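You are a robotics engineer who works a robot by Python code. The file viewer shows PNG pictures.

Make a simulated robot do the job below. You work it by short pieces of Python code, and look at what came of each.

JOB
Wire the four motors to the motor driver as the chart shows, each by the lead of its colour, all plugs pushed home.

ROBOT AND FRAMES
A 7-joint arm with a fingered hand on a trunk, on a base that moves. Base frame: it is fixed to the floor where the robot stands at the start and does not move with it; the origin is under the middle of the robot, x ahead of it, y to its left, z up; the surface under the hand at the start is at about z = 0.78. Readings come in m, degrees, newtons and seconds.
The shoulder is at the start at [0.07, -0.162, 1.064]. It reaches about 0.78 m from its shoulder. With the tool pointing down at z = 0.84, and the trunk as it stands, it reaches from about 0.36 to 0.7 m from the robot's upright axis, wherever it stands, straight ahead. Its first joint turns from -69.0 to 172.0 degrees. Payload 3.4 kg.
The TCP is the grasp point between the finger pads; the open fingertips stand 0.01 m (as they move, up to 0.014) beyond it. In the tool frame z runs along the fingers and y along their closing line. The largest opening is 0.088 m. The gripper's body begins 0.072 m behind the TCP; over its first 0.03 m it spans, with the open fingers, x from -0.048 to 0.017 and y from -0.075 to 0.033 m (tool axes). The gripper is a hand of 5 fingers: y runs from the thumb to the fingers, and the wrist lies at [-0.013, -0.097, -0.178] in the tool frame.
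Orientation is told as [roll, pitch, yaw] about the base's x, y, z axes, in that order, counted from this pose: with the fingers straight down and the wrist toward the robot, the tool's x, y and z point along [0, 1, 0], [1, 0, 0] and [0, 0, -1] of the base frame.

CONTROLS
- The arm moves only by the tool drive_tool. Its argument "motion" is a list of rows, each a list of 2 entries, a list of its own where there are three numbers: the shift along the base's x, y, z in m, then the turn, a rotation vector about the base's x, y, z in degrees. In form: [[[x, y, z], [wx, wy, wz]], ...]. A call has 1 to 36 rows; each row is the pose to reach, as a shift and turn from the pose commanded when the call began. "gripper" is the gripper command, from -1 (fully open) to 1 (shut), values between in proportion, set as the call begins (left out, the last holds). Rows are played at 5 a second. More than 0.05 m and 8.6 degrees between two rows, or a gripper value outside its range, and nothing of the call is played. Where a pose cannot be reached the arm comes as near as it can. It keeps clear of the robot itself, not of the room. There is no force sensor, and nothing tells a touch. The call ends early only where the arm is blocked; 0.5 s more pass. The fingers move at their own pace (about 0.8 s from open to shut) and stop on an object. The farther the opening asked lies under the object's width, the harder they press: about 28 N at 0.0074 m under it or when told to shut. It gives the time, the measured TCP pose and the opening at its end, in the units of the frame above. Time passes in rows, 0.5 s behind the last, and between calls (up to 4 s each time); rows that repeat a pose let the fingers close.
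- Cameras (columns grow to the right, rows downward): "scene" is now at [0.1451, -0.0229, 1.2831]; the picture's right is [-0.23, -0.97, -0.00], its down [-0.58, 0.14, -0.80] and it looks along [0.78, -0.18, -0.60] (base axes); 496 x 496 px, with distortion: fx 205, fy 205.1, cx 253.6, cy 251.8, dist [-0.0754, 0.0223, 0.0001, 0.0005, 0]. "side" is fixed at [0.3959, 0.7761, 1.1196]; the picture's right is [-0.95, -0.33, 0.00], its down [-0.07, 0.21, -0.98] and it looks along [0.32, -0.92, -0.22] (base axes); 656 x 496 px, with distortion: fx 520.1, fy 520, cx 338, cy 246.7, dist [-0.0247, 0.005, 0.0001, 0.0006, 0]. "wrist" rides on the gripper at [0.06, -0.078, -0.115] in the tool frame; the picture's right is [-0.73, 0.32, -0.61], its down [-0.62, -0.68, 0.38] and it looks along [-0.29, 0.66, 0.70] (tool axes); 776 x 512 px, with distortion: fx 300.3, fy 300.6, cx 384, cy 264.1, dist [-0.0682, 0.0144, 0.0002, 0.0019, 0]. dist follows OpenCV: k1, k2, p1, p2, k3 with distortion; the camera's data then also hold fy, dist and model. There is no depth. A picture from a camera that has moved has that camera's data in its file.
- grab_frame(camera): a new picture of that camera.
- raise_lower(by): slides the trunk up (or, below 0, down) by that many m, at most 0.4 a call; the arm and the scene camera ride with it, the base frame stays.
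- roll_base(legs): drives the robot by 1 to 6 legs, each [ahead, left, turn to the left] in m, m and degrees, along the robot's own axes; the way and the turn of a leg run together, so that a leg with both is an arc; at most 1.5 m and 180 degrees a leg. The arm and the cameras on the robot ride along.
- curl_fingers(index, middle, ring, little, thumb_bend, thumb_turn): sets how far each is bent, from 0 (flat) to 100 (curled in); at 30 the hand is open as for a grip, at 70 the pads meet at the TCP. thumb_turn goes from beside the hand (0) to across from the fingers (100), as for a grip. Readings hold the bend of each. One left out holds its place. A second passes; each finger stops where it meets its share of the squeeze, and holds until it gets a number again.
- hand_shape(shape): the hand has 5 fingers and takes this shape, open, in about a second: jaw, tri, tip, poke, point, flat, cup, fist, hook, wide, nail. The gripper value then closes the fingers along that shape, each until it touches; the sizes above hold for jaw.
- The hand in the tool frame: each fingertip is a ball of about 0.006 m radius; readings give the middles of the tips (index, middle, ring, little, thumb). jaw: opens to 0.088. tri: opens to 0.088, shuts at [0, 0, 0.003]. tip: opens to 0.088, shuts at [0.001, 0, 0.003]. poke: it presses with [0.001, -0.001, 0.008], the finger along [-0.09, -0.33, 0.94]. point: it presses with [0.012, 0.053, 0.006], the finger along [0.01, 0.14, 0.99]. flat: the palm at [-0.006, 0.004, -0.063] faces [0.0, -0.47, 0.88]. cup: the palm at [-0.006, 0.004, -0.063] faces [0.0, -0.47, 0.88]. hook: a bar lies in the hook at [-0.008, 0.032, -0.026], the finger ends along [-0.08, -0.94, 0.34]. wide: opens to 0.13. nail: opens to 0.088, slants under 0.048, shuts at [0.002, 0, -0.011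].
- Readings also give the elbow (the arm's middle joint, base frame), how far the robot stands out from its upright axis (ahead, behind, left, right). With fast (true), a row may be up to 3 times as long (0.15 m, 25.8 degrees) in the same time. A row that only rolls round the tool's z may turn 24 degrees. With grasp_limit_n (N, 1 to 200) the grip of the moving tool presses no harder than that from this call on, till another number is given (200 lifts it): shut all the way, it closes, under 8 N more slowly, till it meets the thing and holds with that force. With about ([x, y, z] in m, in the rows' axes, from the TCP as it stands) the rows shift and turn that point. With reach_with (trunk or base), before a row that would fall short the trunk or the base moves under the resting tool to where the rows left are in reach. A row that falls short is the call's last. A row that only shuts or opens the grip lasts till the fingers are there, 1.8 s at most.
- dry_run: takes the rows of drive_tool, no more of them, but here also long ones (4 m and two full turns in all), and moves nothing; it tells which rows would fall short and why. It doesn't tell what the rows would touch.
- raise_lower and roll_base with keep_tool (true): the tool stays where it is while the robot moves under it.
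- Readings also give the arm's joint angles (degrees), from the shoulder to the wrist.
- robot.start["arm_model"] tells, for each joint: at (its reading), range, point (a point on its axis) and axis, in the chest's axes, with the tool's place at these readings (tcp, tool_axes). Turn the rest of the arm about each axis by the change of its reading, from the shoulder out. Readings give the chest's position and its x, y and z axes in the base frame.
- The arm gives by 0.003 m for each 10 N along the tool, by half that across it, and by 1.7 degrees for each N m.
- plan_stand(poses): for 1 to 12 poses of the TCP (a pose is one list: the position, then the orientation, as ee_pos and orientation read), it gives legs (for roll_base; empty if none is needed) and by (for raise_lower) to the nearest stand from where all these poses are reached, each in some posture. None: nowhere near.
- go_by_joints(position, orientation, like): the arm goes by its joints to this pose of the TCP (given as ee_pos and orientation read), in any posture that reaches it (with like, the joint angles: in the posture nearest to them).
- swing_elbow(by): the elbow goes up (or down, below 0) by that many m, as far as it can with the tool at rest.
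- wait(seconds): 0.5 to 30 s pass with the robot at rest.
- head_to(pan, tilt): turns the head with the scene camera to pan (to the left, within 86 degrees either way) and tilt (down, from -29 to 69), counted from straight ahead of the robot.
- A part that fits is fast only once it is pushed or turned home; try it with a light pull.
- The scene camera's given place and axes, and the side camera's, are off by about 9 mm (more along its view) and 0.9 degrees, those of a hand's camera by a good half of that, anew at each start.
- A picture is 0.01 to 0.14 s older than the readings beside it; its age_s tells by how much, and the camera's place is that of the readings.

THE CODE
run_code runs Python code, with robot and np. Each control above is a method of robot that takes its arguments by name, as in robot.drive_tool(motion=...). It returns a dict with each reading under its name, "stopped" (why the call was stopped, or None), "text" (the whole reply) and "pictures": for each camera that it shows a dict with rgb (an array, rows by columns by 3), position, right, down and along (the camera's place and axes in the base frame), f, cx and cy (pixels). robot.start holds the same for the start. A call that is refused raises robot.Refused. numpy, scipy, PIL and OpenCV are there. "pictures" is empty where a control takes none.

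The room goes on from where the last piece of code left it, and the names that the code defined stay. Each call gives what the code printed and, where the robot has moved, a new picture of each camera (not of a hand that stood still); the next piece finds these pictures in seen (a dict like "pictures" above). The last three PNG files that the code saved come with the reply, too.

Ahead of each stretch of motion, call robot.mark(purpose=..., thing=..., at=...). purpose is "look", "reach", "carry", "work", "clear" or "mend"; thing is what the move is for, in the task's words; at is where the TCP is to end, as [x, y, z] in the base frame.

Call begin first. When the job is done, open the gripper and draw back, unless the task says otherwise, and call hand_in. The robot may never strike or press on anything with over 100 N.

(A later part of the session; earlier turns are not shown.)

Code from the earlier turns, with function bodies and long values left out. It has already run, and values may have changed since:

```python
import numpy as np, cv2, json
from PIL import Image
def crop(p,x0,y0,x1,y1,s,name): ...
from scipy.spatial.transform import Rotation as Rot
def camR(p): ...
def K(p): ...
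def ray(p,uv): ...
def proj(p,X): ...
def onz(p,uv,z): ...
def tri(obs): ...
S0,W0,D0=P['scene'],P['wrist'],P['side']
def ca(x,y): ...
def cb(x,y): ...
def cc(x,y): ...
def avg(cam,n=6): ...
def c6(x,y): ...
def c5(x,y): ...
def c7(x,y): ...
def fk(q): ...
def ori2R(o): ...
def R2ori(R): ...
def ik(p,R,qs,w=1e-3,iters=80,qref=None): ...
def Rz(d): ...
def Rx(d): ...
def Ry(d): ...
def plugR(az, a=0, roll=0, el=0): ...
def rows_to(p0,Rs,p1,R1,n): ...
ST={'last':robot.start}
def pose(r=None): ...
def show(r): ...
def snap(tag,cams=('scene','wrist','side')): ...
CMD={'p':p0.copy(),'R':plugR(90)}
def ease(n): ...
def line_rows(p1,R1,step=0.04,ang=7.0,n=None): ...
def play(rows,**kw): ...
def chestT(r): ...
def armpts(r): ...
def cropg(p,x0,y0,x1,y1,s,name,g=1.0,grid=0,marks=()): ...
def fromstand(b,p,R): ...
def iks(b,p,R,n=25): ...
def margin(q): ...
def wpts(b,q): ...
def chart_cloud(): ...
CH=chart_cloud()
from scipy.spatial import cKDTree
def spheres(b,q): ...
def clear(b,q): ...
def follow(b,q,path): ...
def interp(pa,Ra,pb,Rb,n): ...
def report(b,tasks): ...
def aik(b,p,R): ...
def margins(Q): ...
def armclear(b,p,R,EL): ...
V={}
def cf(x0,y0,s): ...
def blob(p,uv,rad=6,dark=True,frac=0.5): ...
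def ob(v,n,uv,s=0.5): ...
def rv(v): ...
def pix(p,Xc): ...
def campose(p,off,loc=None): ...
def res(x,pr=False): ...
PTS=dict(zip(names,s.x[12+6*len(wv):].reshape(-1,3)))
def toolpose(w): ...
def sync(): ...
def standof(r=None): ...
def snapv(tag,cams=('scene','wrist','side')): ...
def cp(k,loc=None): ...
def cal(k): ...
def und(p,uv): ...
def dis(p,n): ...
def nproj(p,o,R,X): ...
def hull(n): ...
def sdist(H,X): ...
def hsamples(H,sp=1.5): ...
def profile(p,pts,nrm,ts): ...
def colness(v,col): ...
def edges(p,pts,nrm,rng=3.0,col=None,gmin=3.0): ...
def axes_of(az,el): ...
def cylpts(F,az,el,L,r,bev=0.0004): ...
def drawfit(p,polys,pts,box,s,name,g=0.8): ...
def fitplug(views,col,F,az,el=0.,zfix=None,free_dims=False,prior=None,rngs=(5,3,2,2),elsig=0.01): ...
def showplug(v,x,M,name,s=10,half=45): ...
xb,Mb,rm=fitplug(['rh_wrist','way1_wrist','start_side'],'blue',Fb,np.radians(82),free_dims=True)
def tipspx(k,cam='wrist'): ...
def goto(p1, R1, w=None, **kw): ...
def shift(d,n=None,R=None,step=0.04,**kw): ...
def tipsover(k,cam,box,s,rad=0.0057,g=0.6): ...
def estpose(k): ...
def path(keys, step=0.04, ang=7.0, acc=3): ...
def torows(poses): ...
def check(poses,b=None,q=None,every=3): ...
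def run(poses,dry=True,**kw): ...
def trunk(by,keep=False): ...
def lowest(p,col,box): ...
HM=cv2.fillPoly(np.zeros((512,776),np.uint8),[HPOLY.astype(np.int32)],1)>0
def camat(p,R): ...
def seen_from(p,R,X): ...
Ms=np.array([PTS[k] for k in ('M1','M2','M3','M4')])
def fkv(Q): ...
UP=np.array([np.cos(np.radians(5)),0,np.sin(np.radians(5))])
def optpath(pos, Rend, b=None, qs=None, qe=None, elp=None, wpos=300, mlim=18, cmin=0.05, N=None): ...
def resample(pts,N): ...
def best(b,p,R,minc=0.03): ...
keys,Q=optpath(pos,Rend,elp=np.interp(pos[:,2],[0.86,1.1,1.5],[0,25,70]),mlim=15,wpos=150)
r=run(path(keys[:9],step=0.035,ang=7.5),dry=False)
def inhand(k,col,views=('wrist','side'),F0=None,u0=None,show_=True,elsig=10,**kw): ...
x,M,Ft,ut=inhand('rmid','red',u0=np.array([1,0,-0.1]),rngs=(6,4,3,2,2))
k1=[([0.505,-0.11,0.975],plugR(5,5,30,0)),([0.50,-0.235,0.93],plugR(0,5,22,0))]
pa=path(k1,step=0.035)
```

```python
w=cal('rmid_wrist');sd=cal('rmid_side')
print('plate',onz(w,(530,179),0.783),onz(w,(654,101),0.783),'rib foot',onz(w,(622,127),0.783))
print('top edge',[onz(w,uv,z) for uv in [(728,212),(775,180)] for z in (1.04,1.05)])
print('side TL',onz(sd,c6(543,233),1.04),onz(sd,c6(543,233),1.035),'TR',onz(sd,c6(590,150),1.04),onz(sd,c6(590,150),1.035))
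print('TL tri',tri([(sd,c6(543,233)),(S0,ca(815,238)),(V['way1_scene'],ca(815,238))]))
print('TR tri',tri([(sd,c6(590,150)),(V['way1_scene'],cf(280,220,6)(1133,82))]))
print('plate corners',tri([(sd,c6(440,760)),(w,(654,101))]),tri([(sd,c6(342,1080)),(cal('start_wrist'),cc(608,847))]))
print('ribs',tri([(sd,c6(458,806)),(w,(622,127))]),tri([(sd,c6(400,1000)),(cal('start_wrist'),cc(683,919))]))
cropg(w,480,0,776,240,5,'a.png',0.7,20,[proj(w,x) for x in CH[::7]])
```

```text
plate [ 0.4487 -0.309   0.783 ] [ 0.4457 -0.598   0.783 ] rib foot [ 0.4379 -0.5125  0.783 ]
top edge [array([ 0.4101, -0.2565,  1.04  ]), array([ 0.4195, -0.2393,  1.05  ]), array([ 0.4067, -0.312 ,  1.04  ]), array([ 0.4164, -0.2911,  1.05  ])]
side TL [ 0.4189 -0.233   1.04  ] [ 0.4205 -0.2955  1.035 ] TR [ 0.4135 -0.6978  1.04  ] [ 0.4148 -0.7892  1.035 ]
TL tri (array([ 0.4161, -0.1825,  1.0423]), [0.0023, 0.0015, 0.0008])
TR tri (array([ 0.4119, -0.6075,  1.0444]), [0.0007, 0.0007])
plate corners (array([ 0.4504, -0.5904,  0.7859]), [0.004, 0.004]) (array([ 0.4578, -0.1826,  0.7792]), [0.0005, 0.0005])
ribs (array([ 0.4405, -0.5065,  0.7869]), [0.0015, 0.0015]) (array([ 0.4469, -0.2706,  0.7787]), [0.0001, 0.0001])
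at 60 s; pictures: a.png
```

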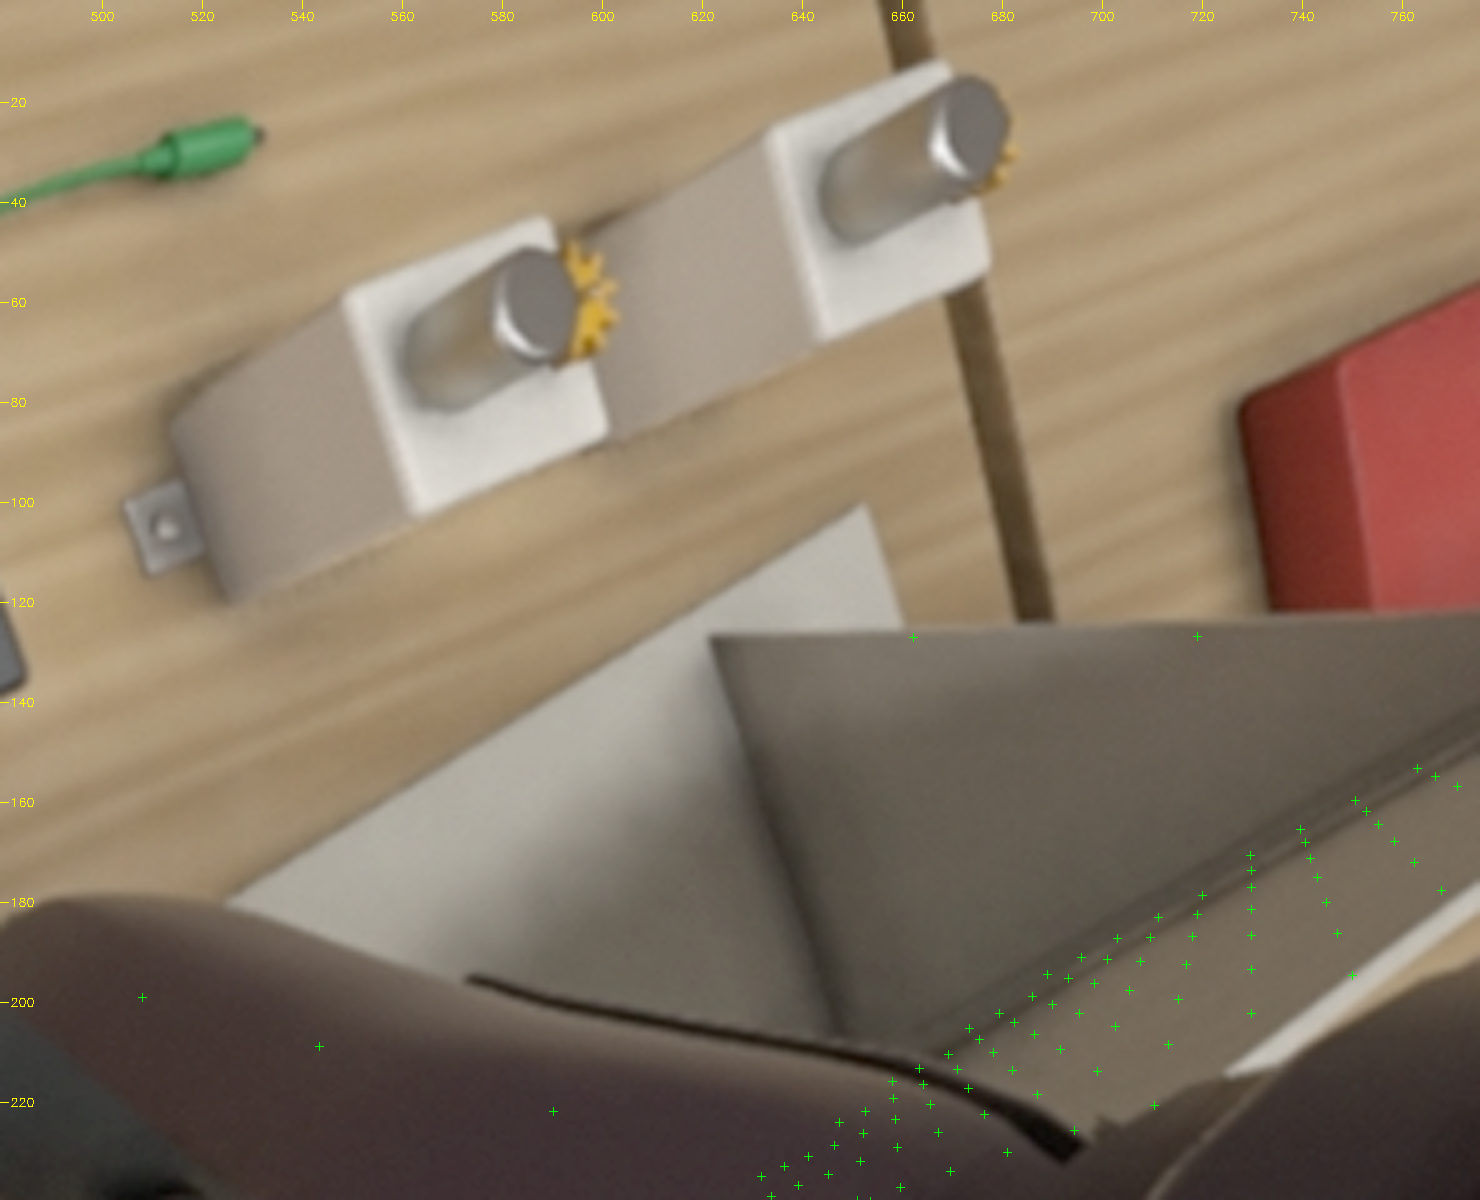

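```python
CH[:,0]+=0.003;CHT=cKDTree(CH)
robot.mark(purpose='mend',thing='red lead',at=[0.507,-0.235,0.93])
k1=[([0.51,-0.11,0.975],plugR(5,5,30,0)),([0.507,-0.235,0.93],plugR(0,5,22,0))]
r=run(path(k1,step=0.035),dry=False);show(r)
ps=snapv('rpull')
inhand('rpull','red',('wrist',),u0=np.array([1,0,-0.2]))
cropg(ps['scene'],130,270,380,450,6,'a.png',0.8,20)
```

```text
stopped None
time_s 62.8
ee_pos [0.5054, -0.2361, 0.9339]
orientation [5.2, 22.1, -89.8]
gripper_width 0.0002
bend [75.0, 93.0, 95.0, 96.0, 55.0, 100.0]
fingertips [[0.0033, 0.0039, -0.0099], [-0.0073, -0.0031, -0.0396], [-0.0213, -0.006, -0.0475], [-0.0307, -0.0059, -0.0514], [0.0018, -0.0062, -0.0109]]
joint angles [61.6, 62.7, -123.0, 87.8, -132.1, 41.5, -29.8]
elbow [0.3576, -0.2741, 1.3558]
robot x, y, heading [0.153, 0.1527, -0.2]
chest position [0.1533, 0.1482, 1.448]
numpy/_core/fromnumeric.py:3860: RuntimeWarning: Mean of empty slice.
  return _methods._mean(a, axis=axis, dtype=dtype,
numpy/_core/_methods.py:144: RuntimeWarning: invalid value encountered in scalar divide
  ret = ret.dtype.type(ret / rcount)
rpull ('wrist',) F [ 0.5217 -0.2389  0.943 ] az,el [-6.  15.6] tool F [ 0.0185  0.     -0.0105] yaw,pitch [ -0.1 -11.6] [nan] r 0.0062
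at 63 s; pictures: scene, wrist, side, a.png
```

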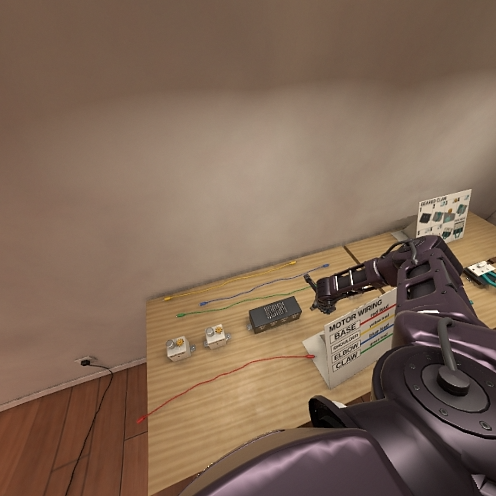

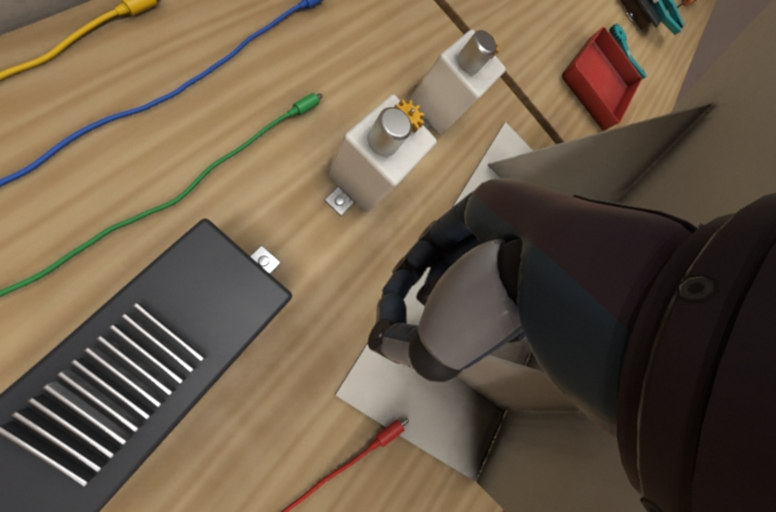

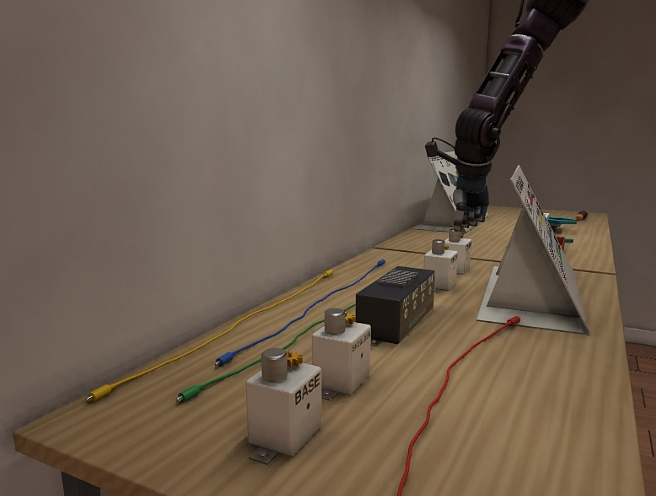

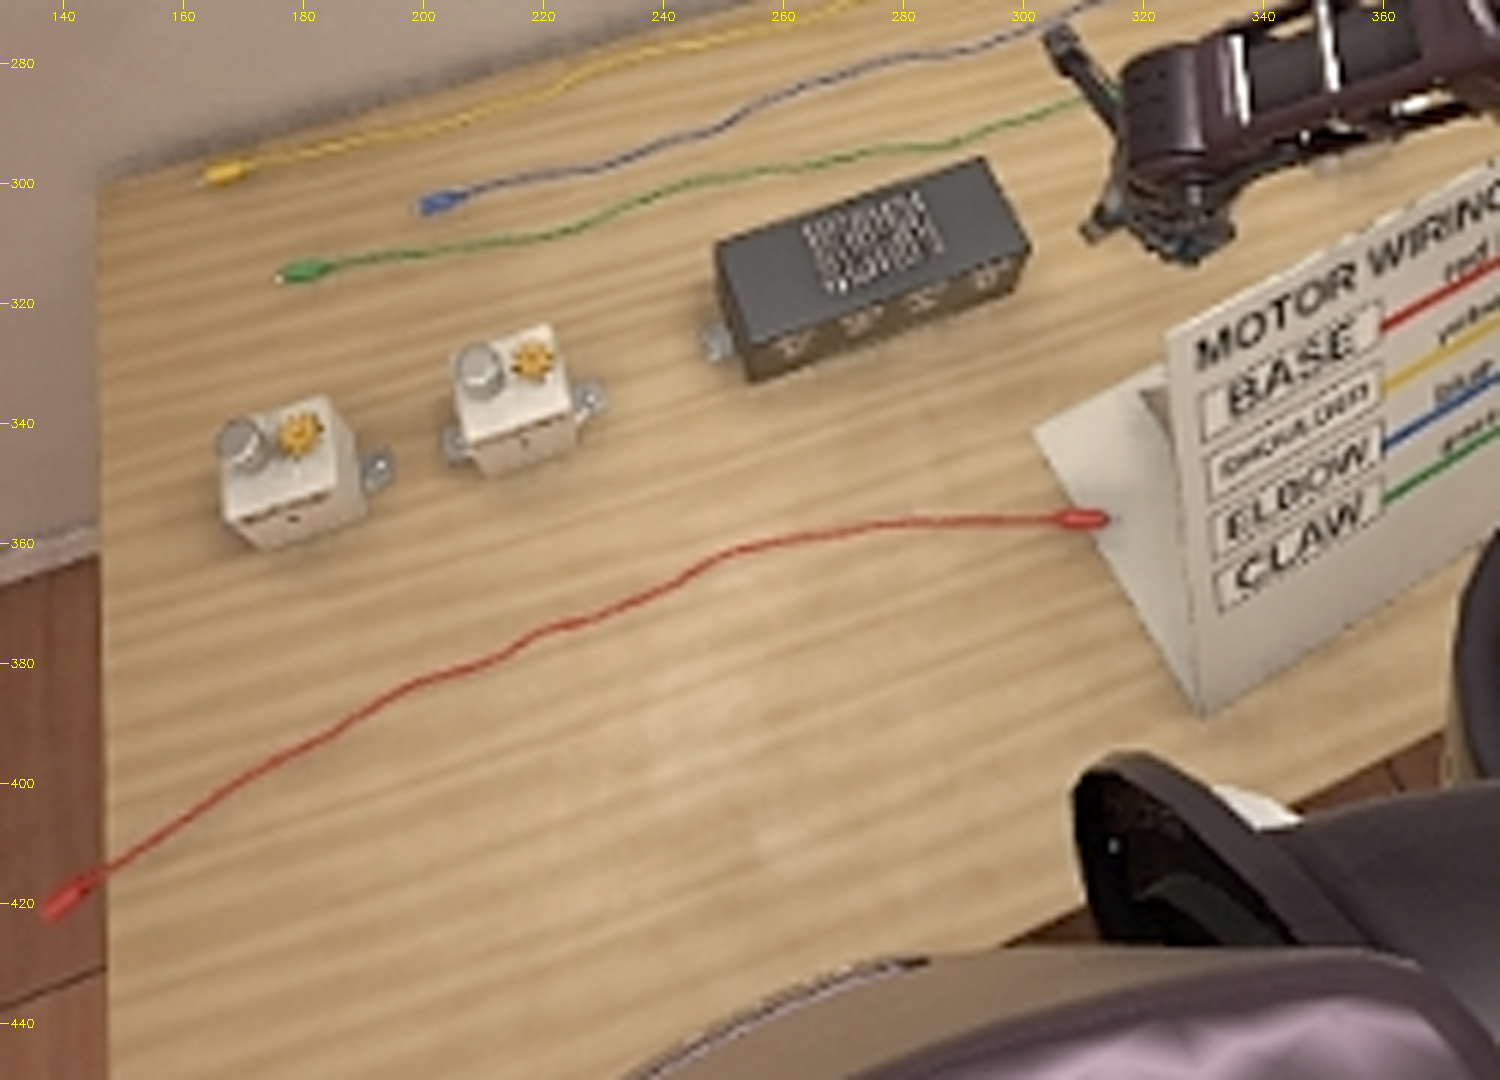

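```python
inhand('rtop','red',('wrist',))
w=cal('rmid_wrist')
for uv in [(330,462),(331,510),(430,409),(490,508)]:
    o,d=ray(w,uv);print(uv,np.degrees(np.arctan2(d[1],d[0])).round(2),[ (o+d*((x-o[0])/d[0])-[0.153,0.1527,0]).round(3) for x in (0.153-0.03,0.153-0.05)])
cropg(w,280,380,540,512,5,'a.png',0.45,20)
for th in (30,38,45):
  for h in (1.35,1.27,1.2,1.1):
    b=(0.153,0.151,th,h);out=[]
    for n,p,R in [('p2',[0.467,0.45,0.772],plugR(80,5)),('BASE',[0.58,0.29,0.811],plugR(-6.2,5,10)),('p1',[0.42,-0.02,0.775],plugR(-95,5)),('M3',[0.535,-0.15,0.811],plugR(-6.2,5,10)),('y',[0.895,0.285,0.775],plugR(82,5))]:
        x=best(b,p,R);out.append((n,None if x is None else int(x[0])))
    print(b,out)
```

```text
rtop ('wrist',) F [0.5018 0.2303 1.6189] az,el [120.1  83.5] tool F [ 0.0191 -0.0016 -0.012 ] yaw,pitch [-0.4 -0.1] [0.08] r 0.00612
(330, 462) 150.12 [array([-0.03 ,  0.101,  0.621]), array([-0.05 ,  0.112,  0.594])]
(331, 510) 149.63 [array([-0.03 ,  0.106,  0.732]), array([-0.05 ,  0.117,  0.711])]
(430, 409) 178.95 [array([-0.03 , -0.139,  0.663]), array([-0.05 , -0.139,  0.638])]
(490, 508) 178.57 [array([-0.03 , -0.136,  0.892]), array([-0.05 , -0.136,  0.878])]
(0.153, 0.151, 30, 1.35) [('p2', 2), ('BASE', 12), ('p1', 35), ('M3', 23), ('y', None)]
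(0.153, 0.151, 30, 1.27) [('p2', 4), ('BASE', 11), ('p1', 30), ('M3', 20), ('y', None)]
(0.153, 0.151, 30, 1.2) [('p2', 3), ('BASE', 9), ('p1', 23), ('M3', 17), ('y', None)]
(0.153, 0.151, 30, 1.1) [('p2', 3), ('BASE', 7), ('p1', -93), ('M3', None), ('y', 22)]
(0.153, 0.151, 38, 1.35) [('p2', 11), ('BASE', 15), ('p1', 39), ('M3', 20), ('y', None)]
(0.153, 0.151, 38, 1.27) [('p2', 6), ('BASE', 11), ('p1', 35), ('M3', 21), ('y', None)]
(0.153, 0.151, 38, 1.2) [('p2', 5), ('BASE', 9), ('p1', 23), ('M3', None), ('y', None)]
(0.153, 0.151, 38, 1.1) [('p2', 9), ('BASE', 6), ('p1', None), ('M3', None), ('y', 34)]
(0.153, 0.151, 45, 1.35) [('p2', 11), ('BASE', 15), ('p1', 45), ('M3', 18), ('y', None)]
(0.153, 0.151, 45, 1.27) [('p2', 5), ('BASE', 13), ('p1', 37), ('M3', 17), ('y', None)]
(0.153, 0.151, 45, 1.2) [('p2', 4), ('BASE', 9), ('p1', 3), ('M3', None), ('y', 19)]
(0.153, 0.151, 45, 1.1) [('p2', 7), ('BASE', 5), ('p1', None), ('M3', None), ('y', 33)]
at 63 s; pictures: a.png
```

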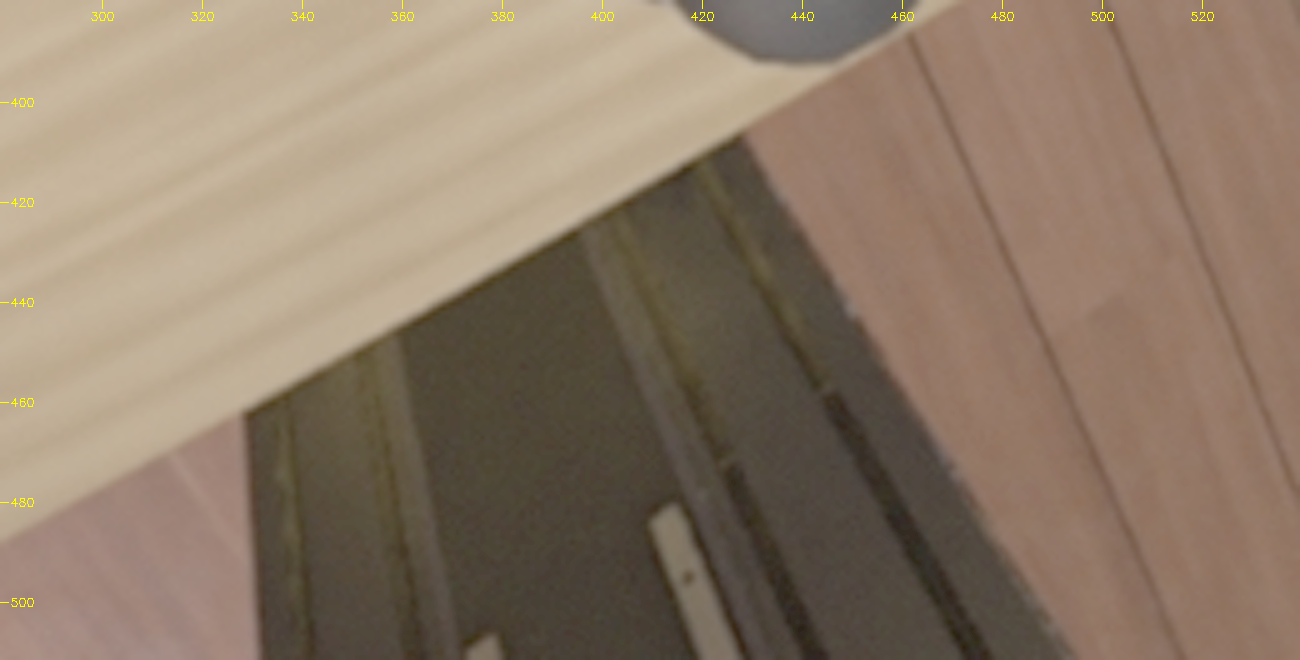

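```python
def base(legs,keep=False):
    r0=ST['last'];b0=r0['robot x, y, heading']
    r=robot.roll_base(legs=legs,keep_tool=True) if keep else robot.roll_base(legs=legs);ST['last']=r
    if r['stopped']: print('STOPPED',r['text'])
    resync();return r
def resync():
    w=robot.grab_frame(camera='wrist')['pictures']['wrist'];t1,R1=toolpose(w);t2,R2=pose()
    CMD['p']=(t1+t2)/2;CMD['R']=Rot.from_matrix([R1,R2]).mean().as_matrix()
robot.mark(purpose='mend',thing='red lead',at=[0.465,0.45,0.82])
r=base([[0,0,40]]);show(r)
tg=np.array([0.462,0.445,0.945]);Rg=plugR(80,5)
pos=resample([[0.58,0.25,0.96],tg],6)
keys,Q=optpath(pos,Rg,mlim=15,wpos=150)
for k,q_ in zip(keys,Q): print(k[0].round(3),q_.round(0),(k[1]@UP).round(2))
pa=path(keys,step=0.045,ang=8);q=check(pa);print(len(pa),robot.dry_run(motion=torows(pa))['text'])
```

```text
stopped None
time_s 65.0
ee_pos [0.6718, 0.0815, 0.933]
orientation [5.2, 21.9, -49.9]
gripper_width 0.0002
bend [76.0, 100.0, 100.0, 100.0, 54.0, 100.0]
fingertips [[0.0047, 0.003, -0.0101], [-0.0078, -0.0022, -0.0486], [-0.0205, -0.0043, -0.0534], [-0.0313, -0.0049, -0.0579], [0.0018, -0.0067, -0.0121]]
joint angles [61.6, 62.7, -123.0, 87.8, -132.1, 41.6, -29.7]
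elbow [0.5802, -0.0425, 1.3578]
robot x, y, heading [0.1528, 0.1504, 39.5]
chest position [0.1557, 0.1505, 1.4487]
[0.64  0.144 0.946] [  67.   57. -125.   94. -128.   48.  -28.] [ 0.73  0.68 -0.04]
[0.606 0.205 0.956] [  70.   48. -127.   97. -125.   53.  -27.] [ 0.66  0.75 -0.08]
[0.571 0.265 0.96 ] [  73.   37. -128.   96. -123.   58.  -25.] [ 0.55  0.83 -0.1 ]
[0.536 0.326 0.958] [  73.   23. -130.   93. -122.   62.  -23.] [ 0.43  0.9  -0.1 ]
[0.5   0.387 0.951] [  72.    7. -133.   85. -124.   68.  -21.] [ 0.3   0.95 -0.06]
[0.462 0.445 0.945] [  68.  -10. -138.   73. -127.   76.  -18.] [ 0.17  0.98 -0.  ]
0 [0.665 0.094 0.936] [  64.   61. -125.   89. -131.   42.  -29.] jump 2 el [ 0.59 -0.04  1.36] (0.292, 'fore') n 106
3 [0.611 0.196 0.955] [  66.   52. -119.   96. -126.   56.  -30.] jump 5 el [0.6  0.02 1.35] (0.34, 'fore') n 44
6 [0.545 0.31  0.959] [  67.   30. -120.   94. -127.   67.  -28.] jump 8 el [0.59 0.13 1.33] (0.38, 'upper') n 26
9 [0.48  0.419 0.947] [  63.    4. -122.   80. -135.   80.  -26.] jump 9 el [0.52 0.24 1.29] (0.408, 'upper') n 20
11 [0.462 0.445 0.945] [  64.   -6. -130.   73. -134.   80.  -22.] jump 3 el [0.48 0.28 1.3 ] (0.418, 'upper') n 20
12 every row is in reach
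fingertips at the last pose, as now bent (base frame): [[0.466, 0.447, 0.955], [0.459, 0.434, 0.991], [0.454, 0.42, 0.996], [0.452, 0.41, 0.999], [0.457, 0.447, 0.956]]
at 65 s; pictures: scene, wrist, side
```

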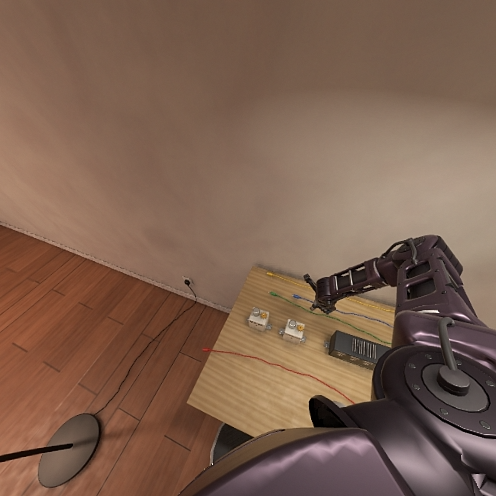

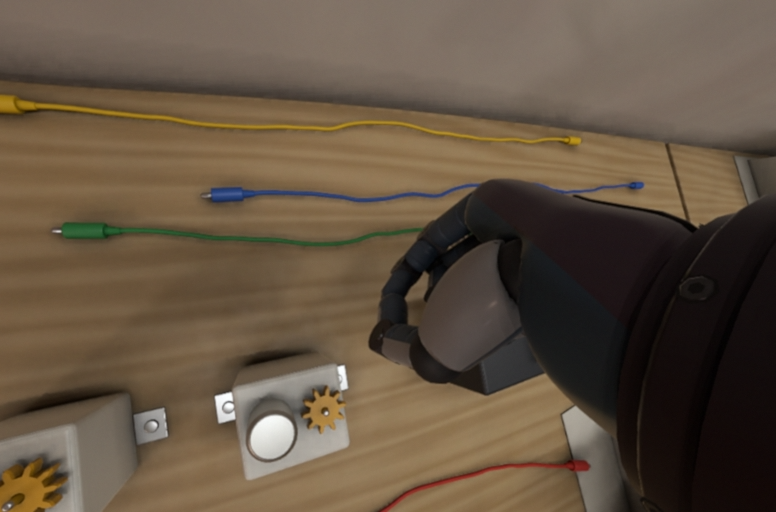

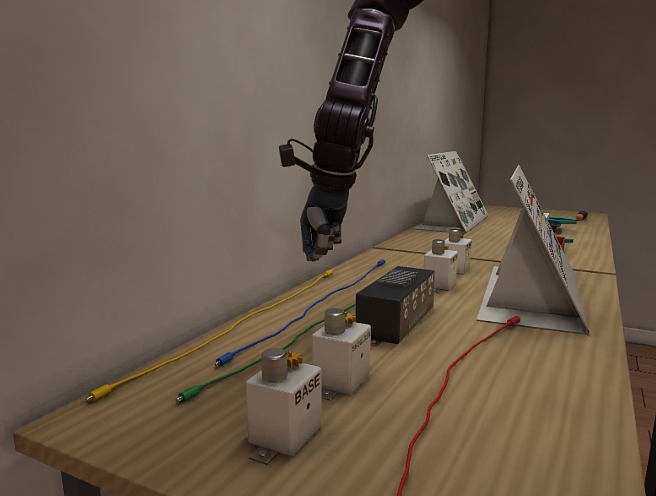

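```python
snapv('turn')
keys,Q=optpath(pos,plugR(80,5,6),mlim=15,wpos=150)
r=run(path(keys,step=0.045,ang=8),gripper=0.42);show(r)
ps=snapv('p2high')
r=trunk(-0.125);show(r)
ps=snapv('p2h')
cropg(ps['wrist'],250,220,500,420,6,'a.png',0.7,10)
```

```text
stopped None
time_s 67.7
ee_pos [0.4636, 0.4461, 0.943]
orientation [4.7, 6.1, -10.3]
gripper_width 0.0244
bend [70.0, 93.0, 95.0, 96.0, 50.0, 100.0]
fingertips [[0.0019, 0.0191, -0.0103], [-0.0069, -0.0026, -0.0405], [-0.0213, -0.0067, -0.0466], [-0.0295, -0.0069, -0.052], [0.0027, -0.0184, -0.011]]
joint angles [62.6, -0.4, -123.3, 75.7, -135.8, 78.4, -27.0]
elbow [0.502, 0.2635, 1.2902]
robot x, y, heading [0.1528, 0.1504, 39.4]
chest position [0.1544, 0.1519, 1.4473]
stopped None
time_s 69.8
ee_pos [0.4624, 0.4451, 0.8211]
orientation [4.7, 6.0, -10.3]
gripper_width 0.0244
bend [70.0, 93.0, 95.0, 96.0, 50.0, 100.0]
fingertips [[0.0019, 0.0191, -0.0103], [-0.0069, -0.0026, -0.0405], [-0.0213, -0.0067, -0.0466], [-0.0295, -0.0069, -0.052], [0.0027, -0.0184, -0.011]]
joint angles [62.7, -0.5, -123.6, 75.7, -135.6, 78.1, -26.7]
elbow [0.5022, 0.2644, 1.1691]
robot x, y, heading [0.1528, 0.1504, 39.4]
chest position [0.1544, 0.1521, 1.324]
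at 70 s; pictures: scene, wrist, side, a.png
```

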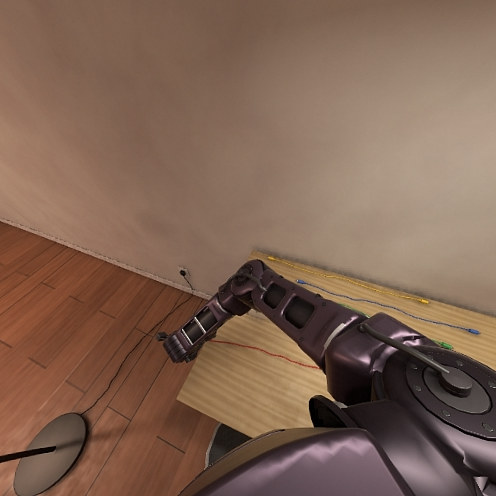

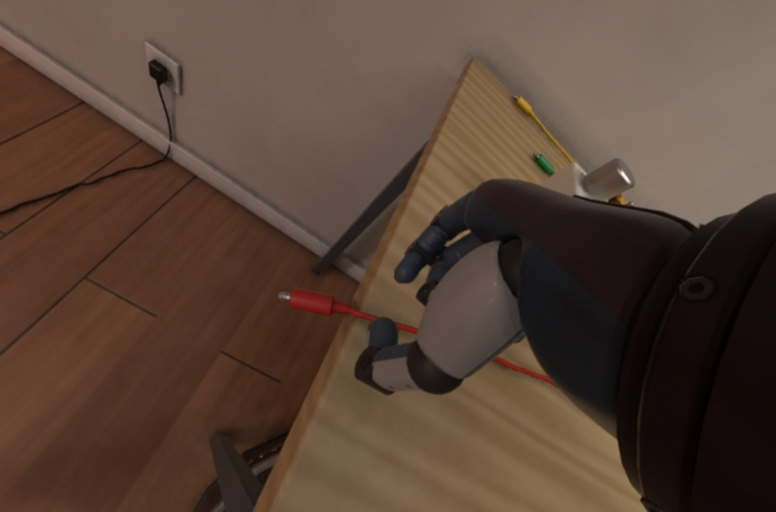

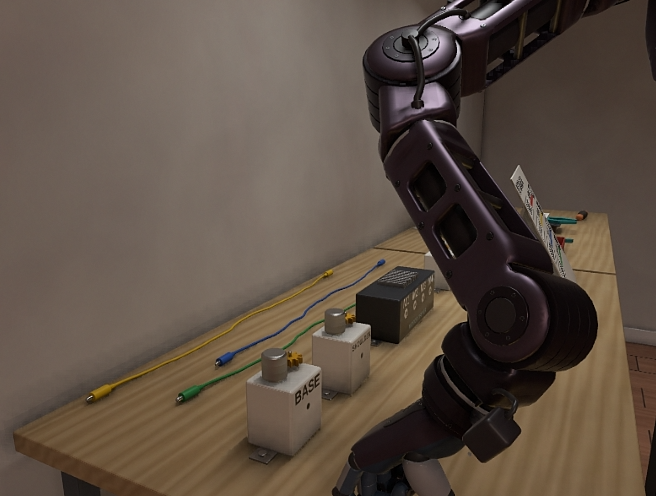

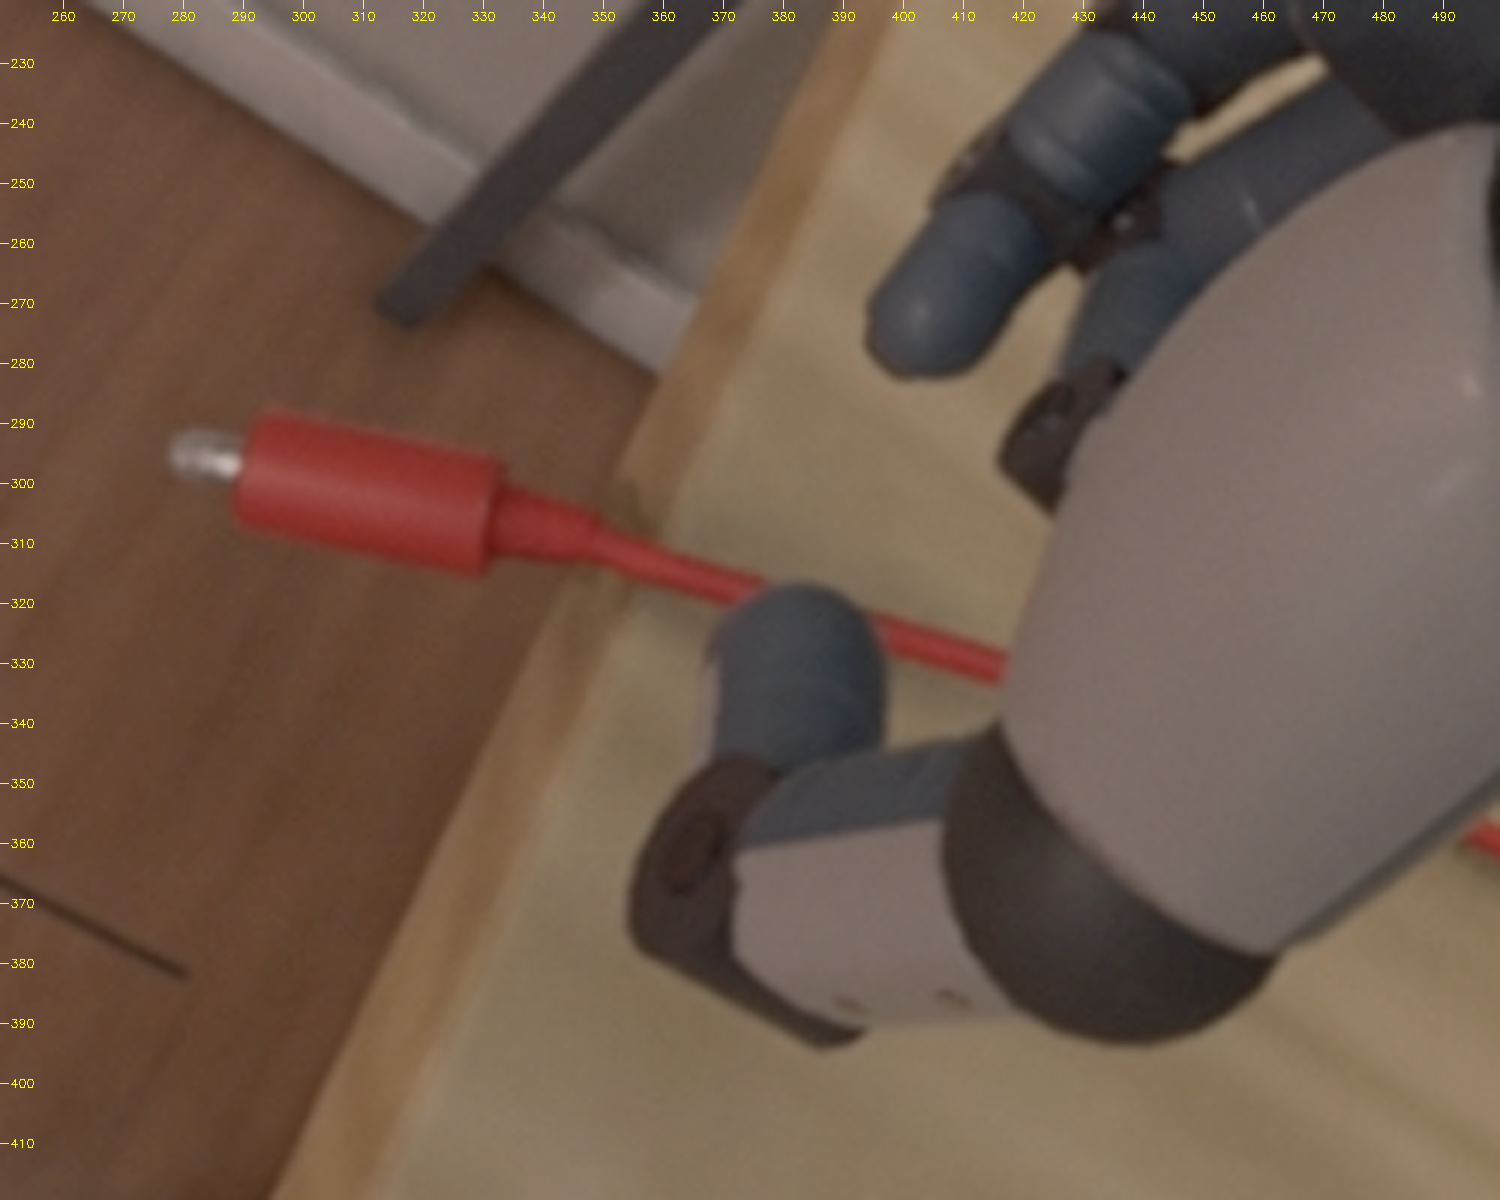

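```python
PRM=dict(yaw=np.radians(-6.2),zt=0.7805,zs=0.823,
 mw=0.072,md=0.060,mh=0.034,mr=0.002,mo=0.0,cx=0.034,cy=0.0145,cr=0.0135,cz=0.0615,t0=0.0186,t1=0.042,tl=0.056,tt=0.002,
 dw=0.21,dd=0.076,dh=0.031,dr=0.0012,do=0.0,dzs=0.823,dsp=0.05,dt0=0.027,dt1=0.05,dtl=0.126,pr=0.0062,pL=0.0255)
def rowxy(X): return (Rz(6.2)@np.array(X))[:2]
for n,X in [('BASE',PTS['BASE']),('SH',PTS['SH']),('EL',[0.529,-0.393,0]),('CL',[0.513,-0.542,0]),('DRV',(PTS['M2']+PTS['M3'])/2+[-0.001,0,0])]:
    PRM[n+'x'],PRM[n+'y']=rowxy(X);PRM[n+'a']=0.
PLUGS={'gL':'green','bL':'blue','yL':'yellow'}
for n,F,az in [('gL',[0.7895,0.261,0],80),('bL',xb[:3],84),('yL',[0.897,0.302,0],83)]:
    PRM[n+'x'],PRM[n+'y']=F[0],F[1];PRM[n+'a']=np.radians(az)
def rz(a): c,s=np.cos(a),np.sin(a);return np.array([[c,-s,0],[s,c,0],[0,0,1.]])
def objT(P_,n):
    return rz(P_['yaw'])@np.array([P_[n+'x'],P_[n+'y'],P_['dzs' if n=='DRV' else 'zs']]),rz(P_['yaw']+P_[n+'a'])
def sock(n,P_=None):
    P_=P_ or PRM
    if n[0]=='M':
        o,R=objT(P_,'DRV');return o+R@np.array([0,(2.5-int(n[1]))*P_['dsp'],0])
    return objT(P_,n)[0]
def prims(P_,n):
    # local boxes (lo,hi,r,kind) and upright cylinders (cx,cy,r,z0,z1,kind)
    if n=='DRV':
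        z0=P_['zt']-P_['dzs'];w=P_['dw']/2;o=P_['do']
        B=[([0,o-w,z0],[P_['dd'],o+w,P_['dh']],P_['dr'],'box'),([P_['dt0'],o+w-0.003,z0],[P_['dt1'],o+P_['dtl'],z0+P_['tt']],0,'tab'),([P_['dt0'],o-P_['dtl'],z0],[P_['dt1'],o-w+0.003,z0+P_['tt']],0,'tab'),([0.012,-0.046,0.02],[0.066,0.046,P_['dh']+0.008],0,'occ')];C=[]
    else:
        z0=P_['zt']-P_['zs'];w=P_['mw']/2;o=P_['mo']
        B=[([0,o-w,z0],[P_['md'],o+w,P_['mh']],P_['mr'],'box'),([P_['t0'],o+w-0.003,z0],[P_['t1'],o+P_['tl'],z0+P_['tt']],0,'tab'),([P_['t0'],o-P_['tl'],z0],[P_['t1'],o-w+0.003,z0+P_['tt']],0,'tab')]
        C=[(P_['cx'],P_['cy'],P_['cr'],P_['mh'],P_['cz'],'cap'),(P_['cx'],-0.0185,0.016,P_['mh'],0.05,'occ')]
    return B,C
def unit(v): return v/np.linalg.norm(v,axis=-1,keepdims=True)
BE=[(ax,sa,sb) for ax in (0,1) for sa in (-1,1) for sb in (1,)]+[(2,sa,sb) for sa in (-1,1) for sb in (-1,1)]
def objsamples(P_,n,cam,spec=None,px=None):
    # returns 3D edge points, tangents, sigma (m); spec freezes the sampling
    o,R=objT(P_,n);c=R.T@(cam-o);B,C=prims(P_,n);new=spec is None;sp=[] if new else spec
    if new:
        for bi,(lo,hi,r,kind) in enumerate(B):
            if kind=='occ': continue
            lo=np.array(lo);hi=np.array(hi)
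            for ax,sa,sb in BE:
                if kind=='tab' and ax==2: continue
                a,b=[i for i in range(3) if i!=ax]
                fa=(c[a]-(hi[a] if sa>0 else lo[a]))*sa;fb=(c[b]-(hi[b] if sb>0 else lo[b]))*sb
                if fa<=0 and fb<=0: continue
                typ='int' if fa>0 and fb>0 else 'sil'
                L=hi[ax]-lo[ax];dist=np.linalg.norm(c-(lo+hi)/2)
                if typ=='int' and (kind=='tab' or min(fa,fb)/dist<0.12): continue
                m=max(0.004,2.5*dist/px);
                if L<2*m+0.002: continue
                ts=np.linspace((0.010 if ax==2 else m)/L,1-m/L,max(3,min(24,int(L/dist*px/3))))
                sp.append(('b',bi,ax,sa,sb,typ,ts))
        for ci,cy in enumerate(C):
            if cy[5]=='cap':
                sp.append(('cs',ci,np.linspace(0.25,0.85,6)));sp.append(('ct',ci,np.radians(np.linspace(-75,75,13))))
    X=[];T=[];S=[]
    for s in sp:
        if s[0]=='b':
            _,bi,ax,sa,sb,typ,ts=s;lo,hi,r,kind=B[bi];a,b=[i for i in range(3) if i!=ax]
            p=np.zeros((len(ts),3));p[:,ax]=lo[ax]+ts*(hi[ax]-lo[ax]);p[:,a]=(hi[a]-r if sa>0 else lo[a]+r);p[:,b]=(hi[b]-r if sb>0 else lo[b]+r)
            t=np.zeros(3);t[ax]=1;bis=np.zeros(3);bis[a]=sa*.7071;bis[b]=sb*.7071
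            if typ=='sil': nn=unit(np.cross(t,c-p));nn*=np.sign(nn@bis)[:,None]
            else: nn=bis[None]
            X.append(p+r*nn);T.append(np.tile(t,(len(ts),1)));S.append(np.full(len(ts),(0.0001 if kind=='box' else 0.0004) if typ=='sil' else 0.0007))
        else:
            cx,cy,r,z0,z1,_=C[s[1]];d=c[:2]-[cx,cy];a0=np.arctan2(d[1],d[0])
            if s[0]=='cs':
                da=np.arccos(min(1,r/np.linalg.norm(d)))
                for sg in (-1,1):
                    a=a0+sg*da;z=z0+s[2]*(z1-z0);X.append(np.c_[np.full(len(z),cx+r*np.cos(a)),np.full(len(z),cy+r*np.sin(a)),z]);T.append(np.tile([0,0,1.],(len(z),1)));S.append(np.full(len(z),0.0003))
            else:
                a=a0+np.pi+s[2];rad=np.c_[np.cos(a),np.sin(a),0*a];bv=0.0018;p=np.array([cx,cy,z1-bv])+rad*(r-bv);t=np.c_[-np.sin(a),np.cos(a),0*a]
                nn=unit(np.cross(t,c-p));nn*=np.sign((nn*(rad+[0,0,1])).sum(1))[:,None];X.append(p+bv*nn);T.append(t);S.append(np.full(len(a),0.0003))
    return np.vstack(X)@R.T+o,np.vstack(T)@R.T,np.concatenate(S),sp
def plugsamples(F,u,L,r,cam,spec=None):
    a=unit(np.cross(u,cam-F));b=np.cross(a,u);ts=np.linspace(0.12,0.88,10);X=[];T=[];O=[]
    for sg in (-1,1): X.append(F-np.outer(ts*L,u)+sg*r*a);T.append(np.tile(u,(10,1)));O.append(np.tile(sg*a,(10,1)))
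    if spec is None: spec=[np.sign((cam-F)@u),np.sign((cam-F+L*u)@u)]
    th=np.radians([-65,-55,-45,-35,35,45,55,65])
    for e,sg,so in ((0,-spec[0],1),(L,spec[1],-1)):
        rad=np.outer(np.cos(th),b*sg)+np.outer(np.sin(th),a);X.append(F-(e+so*0.0001)*u+(r-0.0001)*rad);T.append(np.cross(u,rad));O.append(np.tile(so*u,(len(th),1)))
    return np.vstack(X),np.vstack(T),np.vstack(O),spec
OBJ=['BASE','SH','DRV','EL','CL']
def occluded(P_,X,cam,eps=0.0035):
    d=cam-X;D=np.linalg.norm(d,axis=1);d=d/D[:,None];hid=np.zeros(len(X),bool)
    for n in OBJ:
        o,R=objT(P_,n);Xl=(X-o)@R;dl=d@R;B,C=prims(P_,n)
        for lo,hi,r,kind in B:
            if kind=='tab': continue
            sh=r*0.6+0.0002 if kind=='box' else -0.001
            with np.errstate(divide='ignore',invalid='ignore'): t0=(np.array(lo)+sh-Xl)/dl;t1=(np.array(hi)-sh-Xl)/dl
            tn=np.minimum(t0,t1).max(1);tf=np.maximum(t0,t1).min(1);hid|=(tn<tf)&(tf>eps)
        for cx,cy,r,z0,z1,kind in C:
            for z in np.linspace(z0,z1,6):
                t=(z-Xl[:,2])/dl[:,2];q=Xl[:,:2]+dl[:,:2]*t[:,None]-[cx,cy];rr=np.hypot(*(Xl[:,:2]-[cx,cy]).T)
                own=(kind=='cap')&(rr<r+0.001)&(Xl[:,2]>z0)
                hid|=(t>0)&(np.hypot(*q.T)<r+0.002)&~own
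    return hid
HPOLY_OPEN=np.array([(776,185),(690,218),(660,200),(575,186),(540,178),(485,172),(430,198),(385,235),(368,270),(400,300),(398,325),(345,335),(318,400),(326,432),(390,418),(450,378),(520,340),(545,378),(612,432),(622,470),(636,512),(776,512)])
HM2=cv2.dilate((cv2.fillPoly(np.zeros((512,776),np.uint8),[HPOLY_OPEN.astype(np.int32)],1)|HM).astype(np.uint8),np.ones((7,7),np.uint8))>0
HMd=cv2.dilate(HM.astype(np.uint8),np.ones((9,9),np.uint8))>0
def handmask(k): return HM2 if V[k]['rd']['shape']!='nail' else HMd
def measure(k,P_,o,R,rng=3,objs=None,plugs=(),mask=None):
    p=V[k];out=[];h,w=p['rgb'].shape[:2];wrist=w==776
    for n in list(objs or OBJ)+list(plugs):
        if n in PLUGS:
            X,T,O,sp=plugsamples(*plugpar(P_,n),o);S=np.full(len(X),0.0001)
        else: X,T,S,sp=objsamples(P_,n,o,px=p['f'])
        Xc=(X-o)@R;ok=(Xc[:,2]>0.03)&(np.hypot(Xc[:,0],Xc[:,1])<1.9*Xc[:,2])
        if not ok.any(): continue
        Xs=np.where(ok[:,None],X,X[ok][0]);a=nproj(p,o,R,Xs);t=unit(nproj(p,o,R,Xs+1e-4*T)-a);nr=np.c_[t[:,1],-t[:,0]]
        if n in PLUGS: nr*=np.sign(((nproj(p,o,R,Xs+1e-4*O)-a)*nr).sum(1))[:,None]
        uv=dis(p,a);ok&=(uv[:,0]>4)&(uv[:,0]<w-5)&(uv[:,1]>4)&(uv[:,1]<h-5)
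        if not ok.any(): continue
        ui=np.clip(uv,0,[w-1,h-1]).astype(int)
        if wrist: ok&=~handmask(k)[ui[:,1],ui[:,0]]
        if mask is not None: ok&=~mask[ui[:,1],ui[:,0]]
        ok&=~occluded(P_,X,o)
        if ok.sum()<4: continue
        e,ok2,g=edges(p,a,nr,rng,PLUGS.get(n),gmin=4.0);ok&=ok2
        if ok.sum()<4: continue
        sig=np.sqrt(0.3**2+(S*p['f']/np.abs(Xc[:,2]))**2+(3/np.maximum(g,1))**2)*1.5
        out.append((n,sp,ok,e[ok],nr[ok],sig[ok]))
    return out
def plugpar(P_,n): return np.array([P_[n+'x'],P_[n+'y'],P_['zt']+P_['pr']]),np.array([np.cos(P_[n+'a']),np.sin(P_[n+'a']),0]),P_['pL'],P_['pr']
def edgeres(k,P_,o,R,ms):
    r=[]
    for n,sp,ok,e,nr,sig in ms:
        X=plugsamples(*plugpar(P_,n),o,sp)[0] if n in PLUGS else objsamples(P_,n,o,sp)[0]
        r.append(((nproj(V[k],o,R,X[ok])-e)*nr).sum(1)/sig)
    return np.concatenate(r) if r else np.zeros(0)
def overlay(k,P_,o,R,ms,box,s,name=None,g=0.8):
    p=V[k];c=cropg(p,*box,s,None,g,20);tr=lambda n:((dis(p,n)-[box[0],box[1]]+.5)*s-.5)
    for n,sp,ok,e,nr,sig in ms:
        X=plugsamples(*plugpar(P_,n),o,sp)[0] if n in PLUGS else objsamples(P_,n,o,sp)[0]
        for q in tr(e): cv2.circle(c,(int(round(q[0])),int(round(q[1]))),2,(255,0,255),-1)
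        for q in tr(nproj(p,o,R,X[ok])): cv2.circle(c,(int(round(q[0])),int(round(q[1]))),1,(0,255,255),-1)
    for n in ['BASE','SH','EL','CL','M1','M2','M3','M4']:
        X=sock(n,P_)
        if ((X-o)@R)[2]>0.02:
            q=tr(nproj(p,o,R,X[None]))[0];cv2.drawMarker(c,(int(round(q[0])),int(round(q[1]))),(0,255,0),cv2.MARKER_CROSS,9,1)
    if name: Image.fromarray(c).save(name)
    return c
for k,nm,box,s in [('way1_wrist','a.png',(80,30,680,512),2.6),('rpull_wrist','b.png',(0,0,560,512),2.6),('rmid_wrist','c.png',(0,0,700,360),2.3)]:
    o,R=cp(k);ms=measure(k,PRM,o,R,5,plugs=PLUGS);overlay(k,PRM,o,R,ms,box,s,nm)
```

```text
at 70 s; pictures: a.png, b.png, c.png
```

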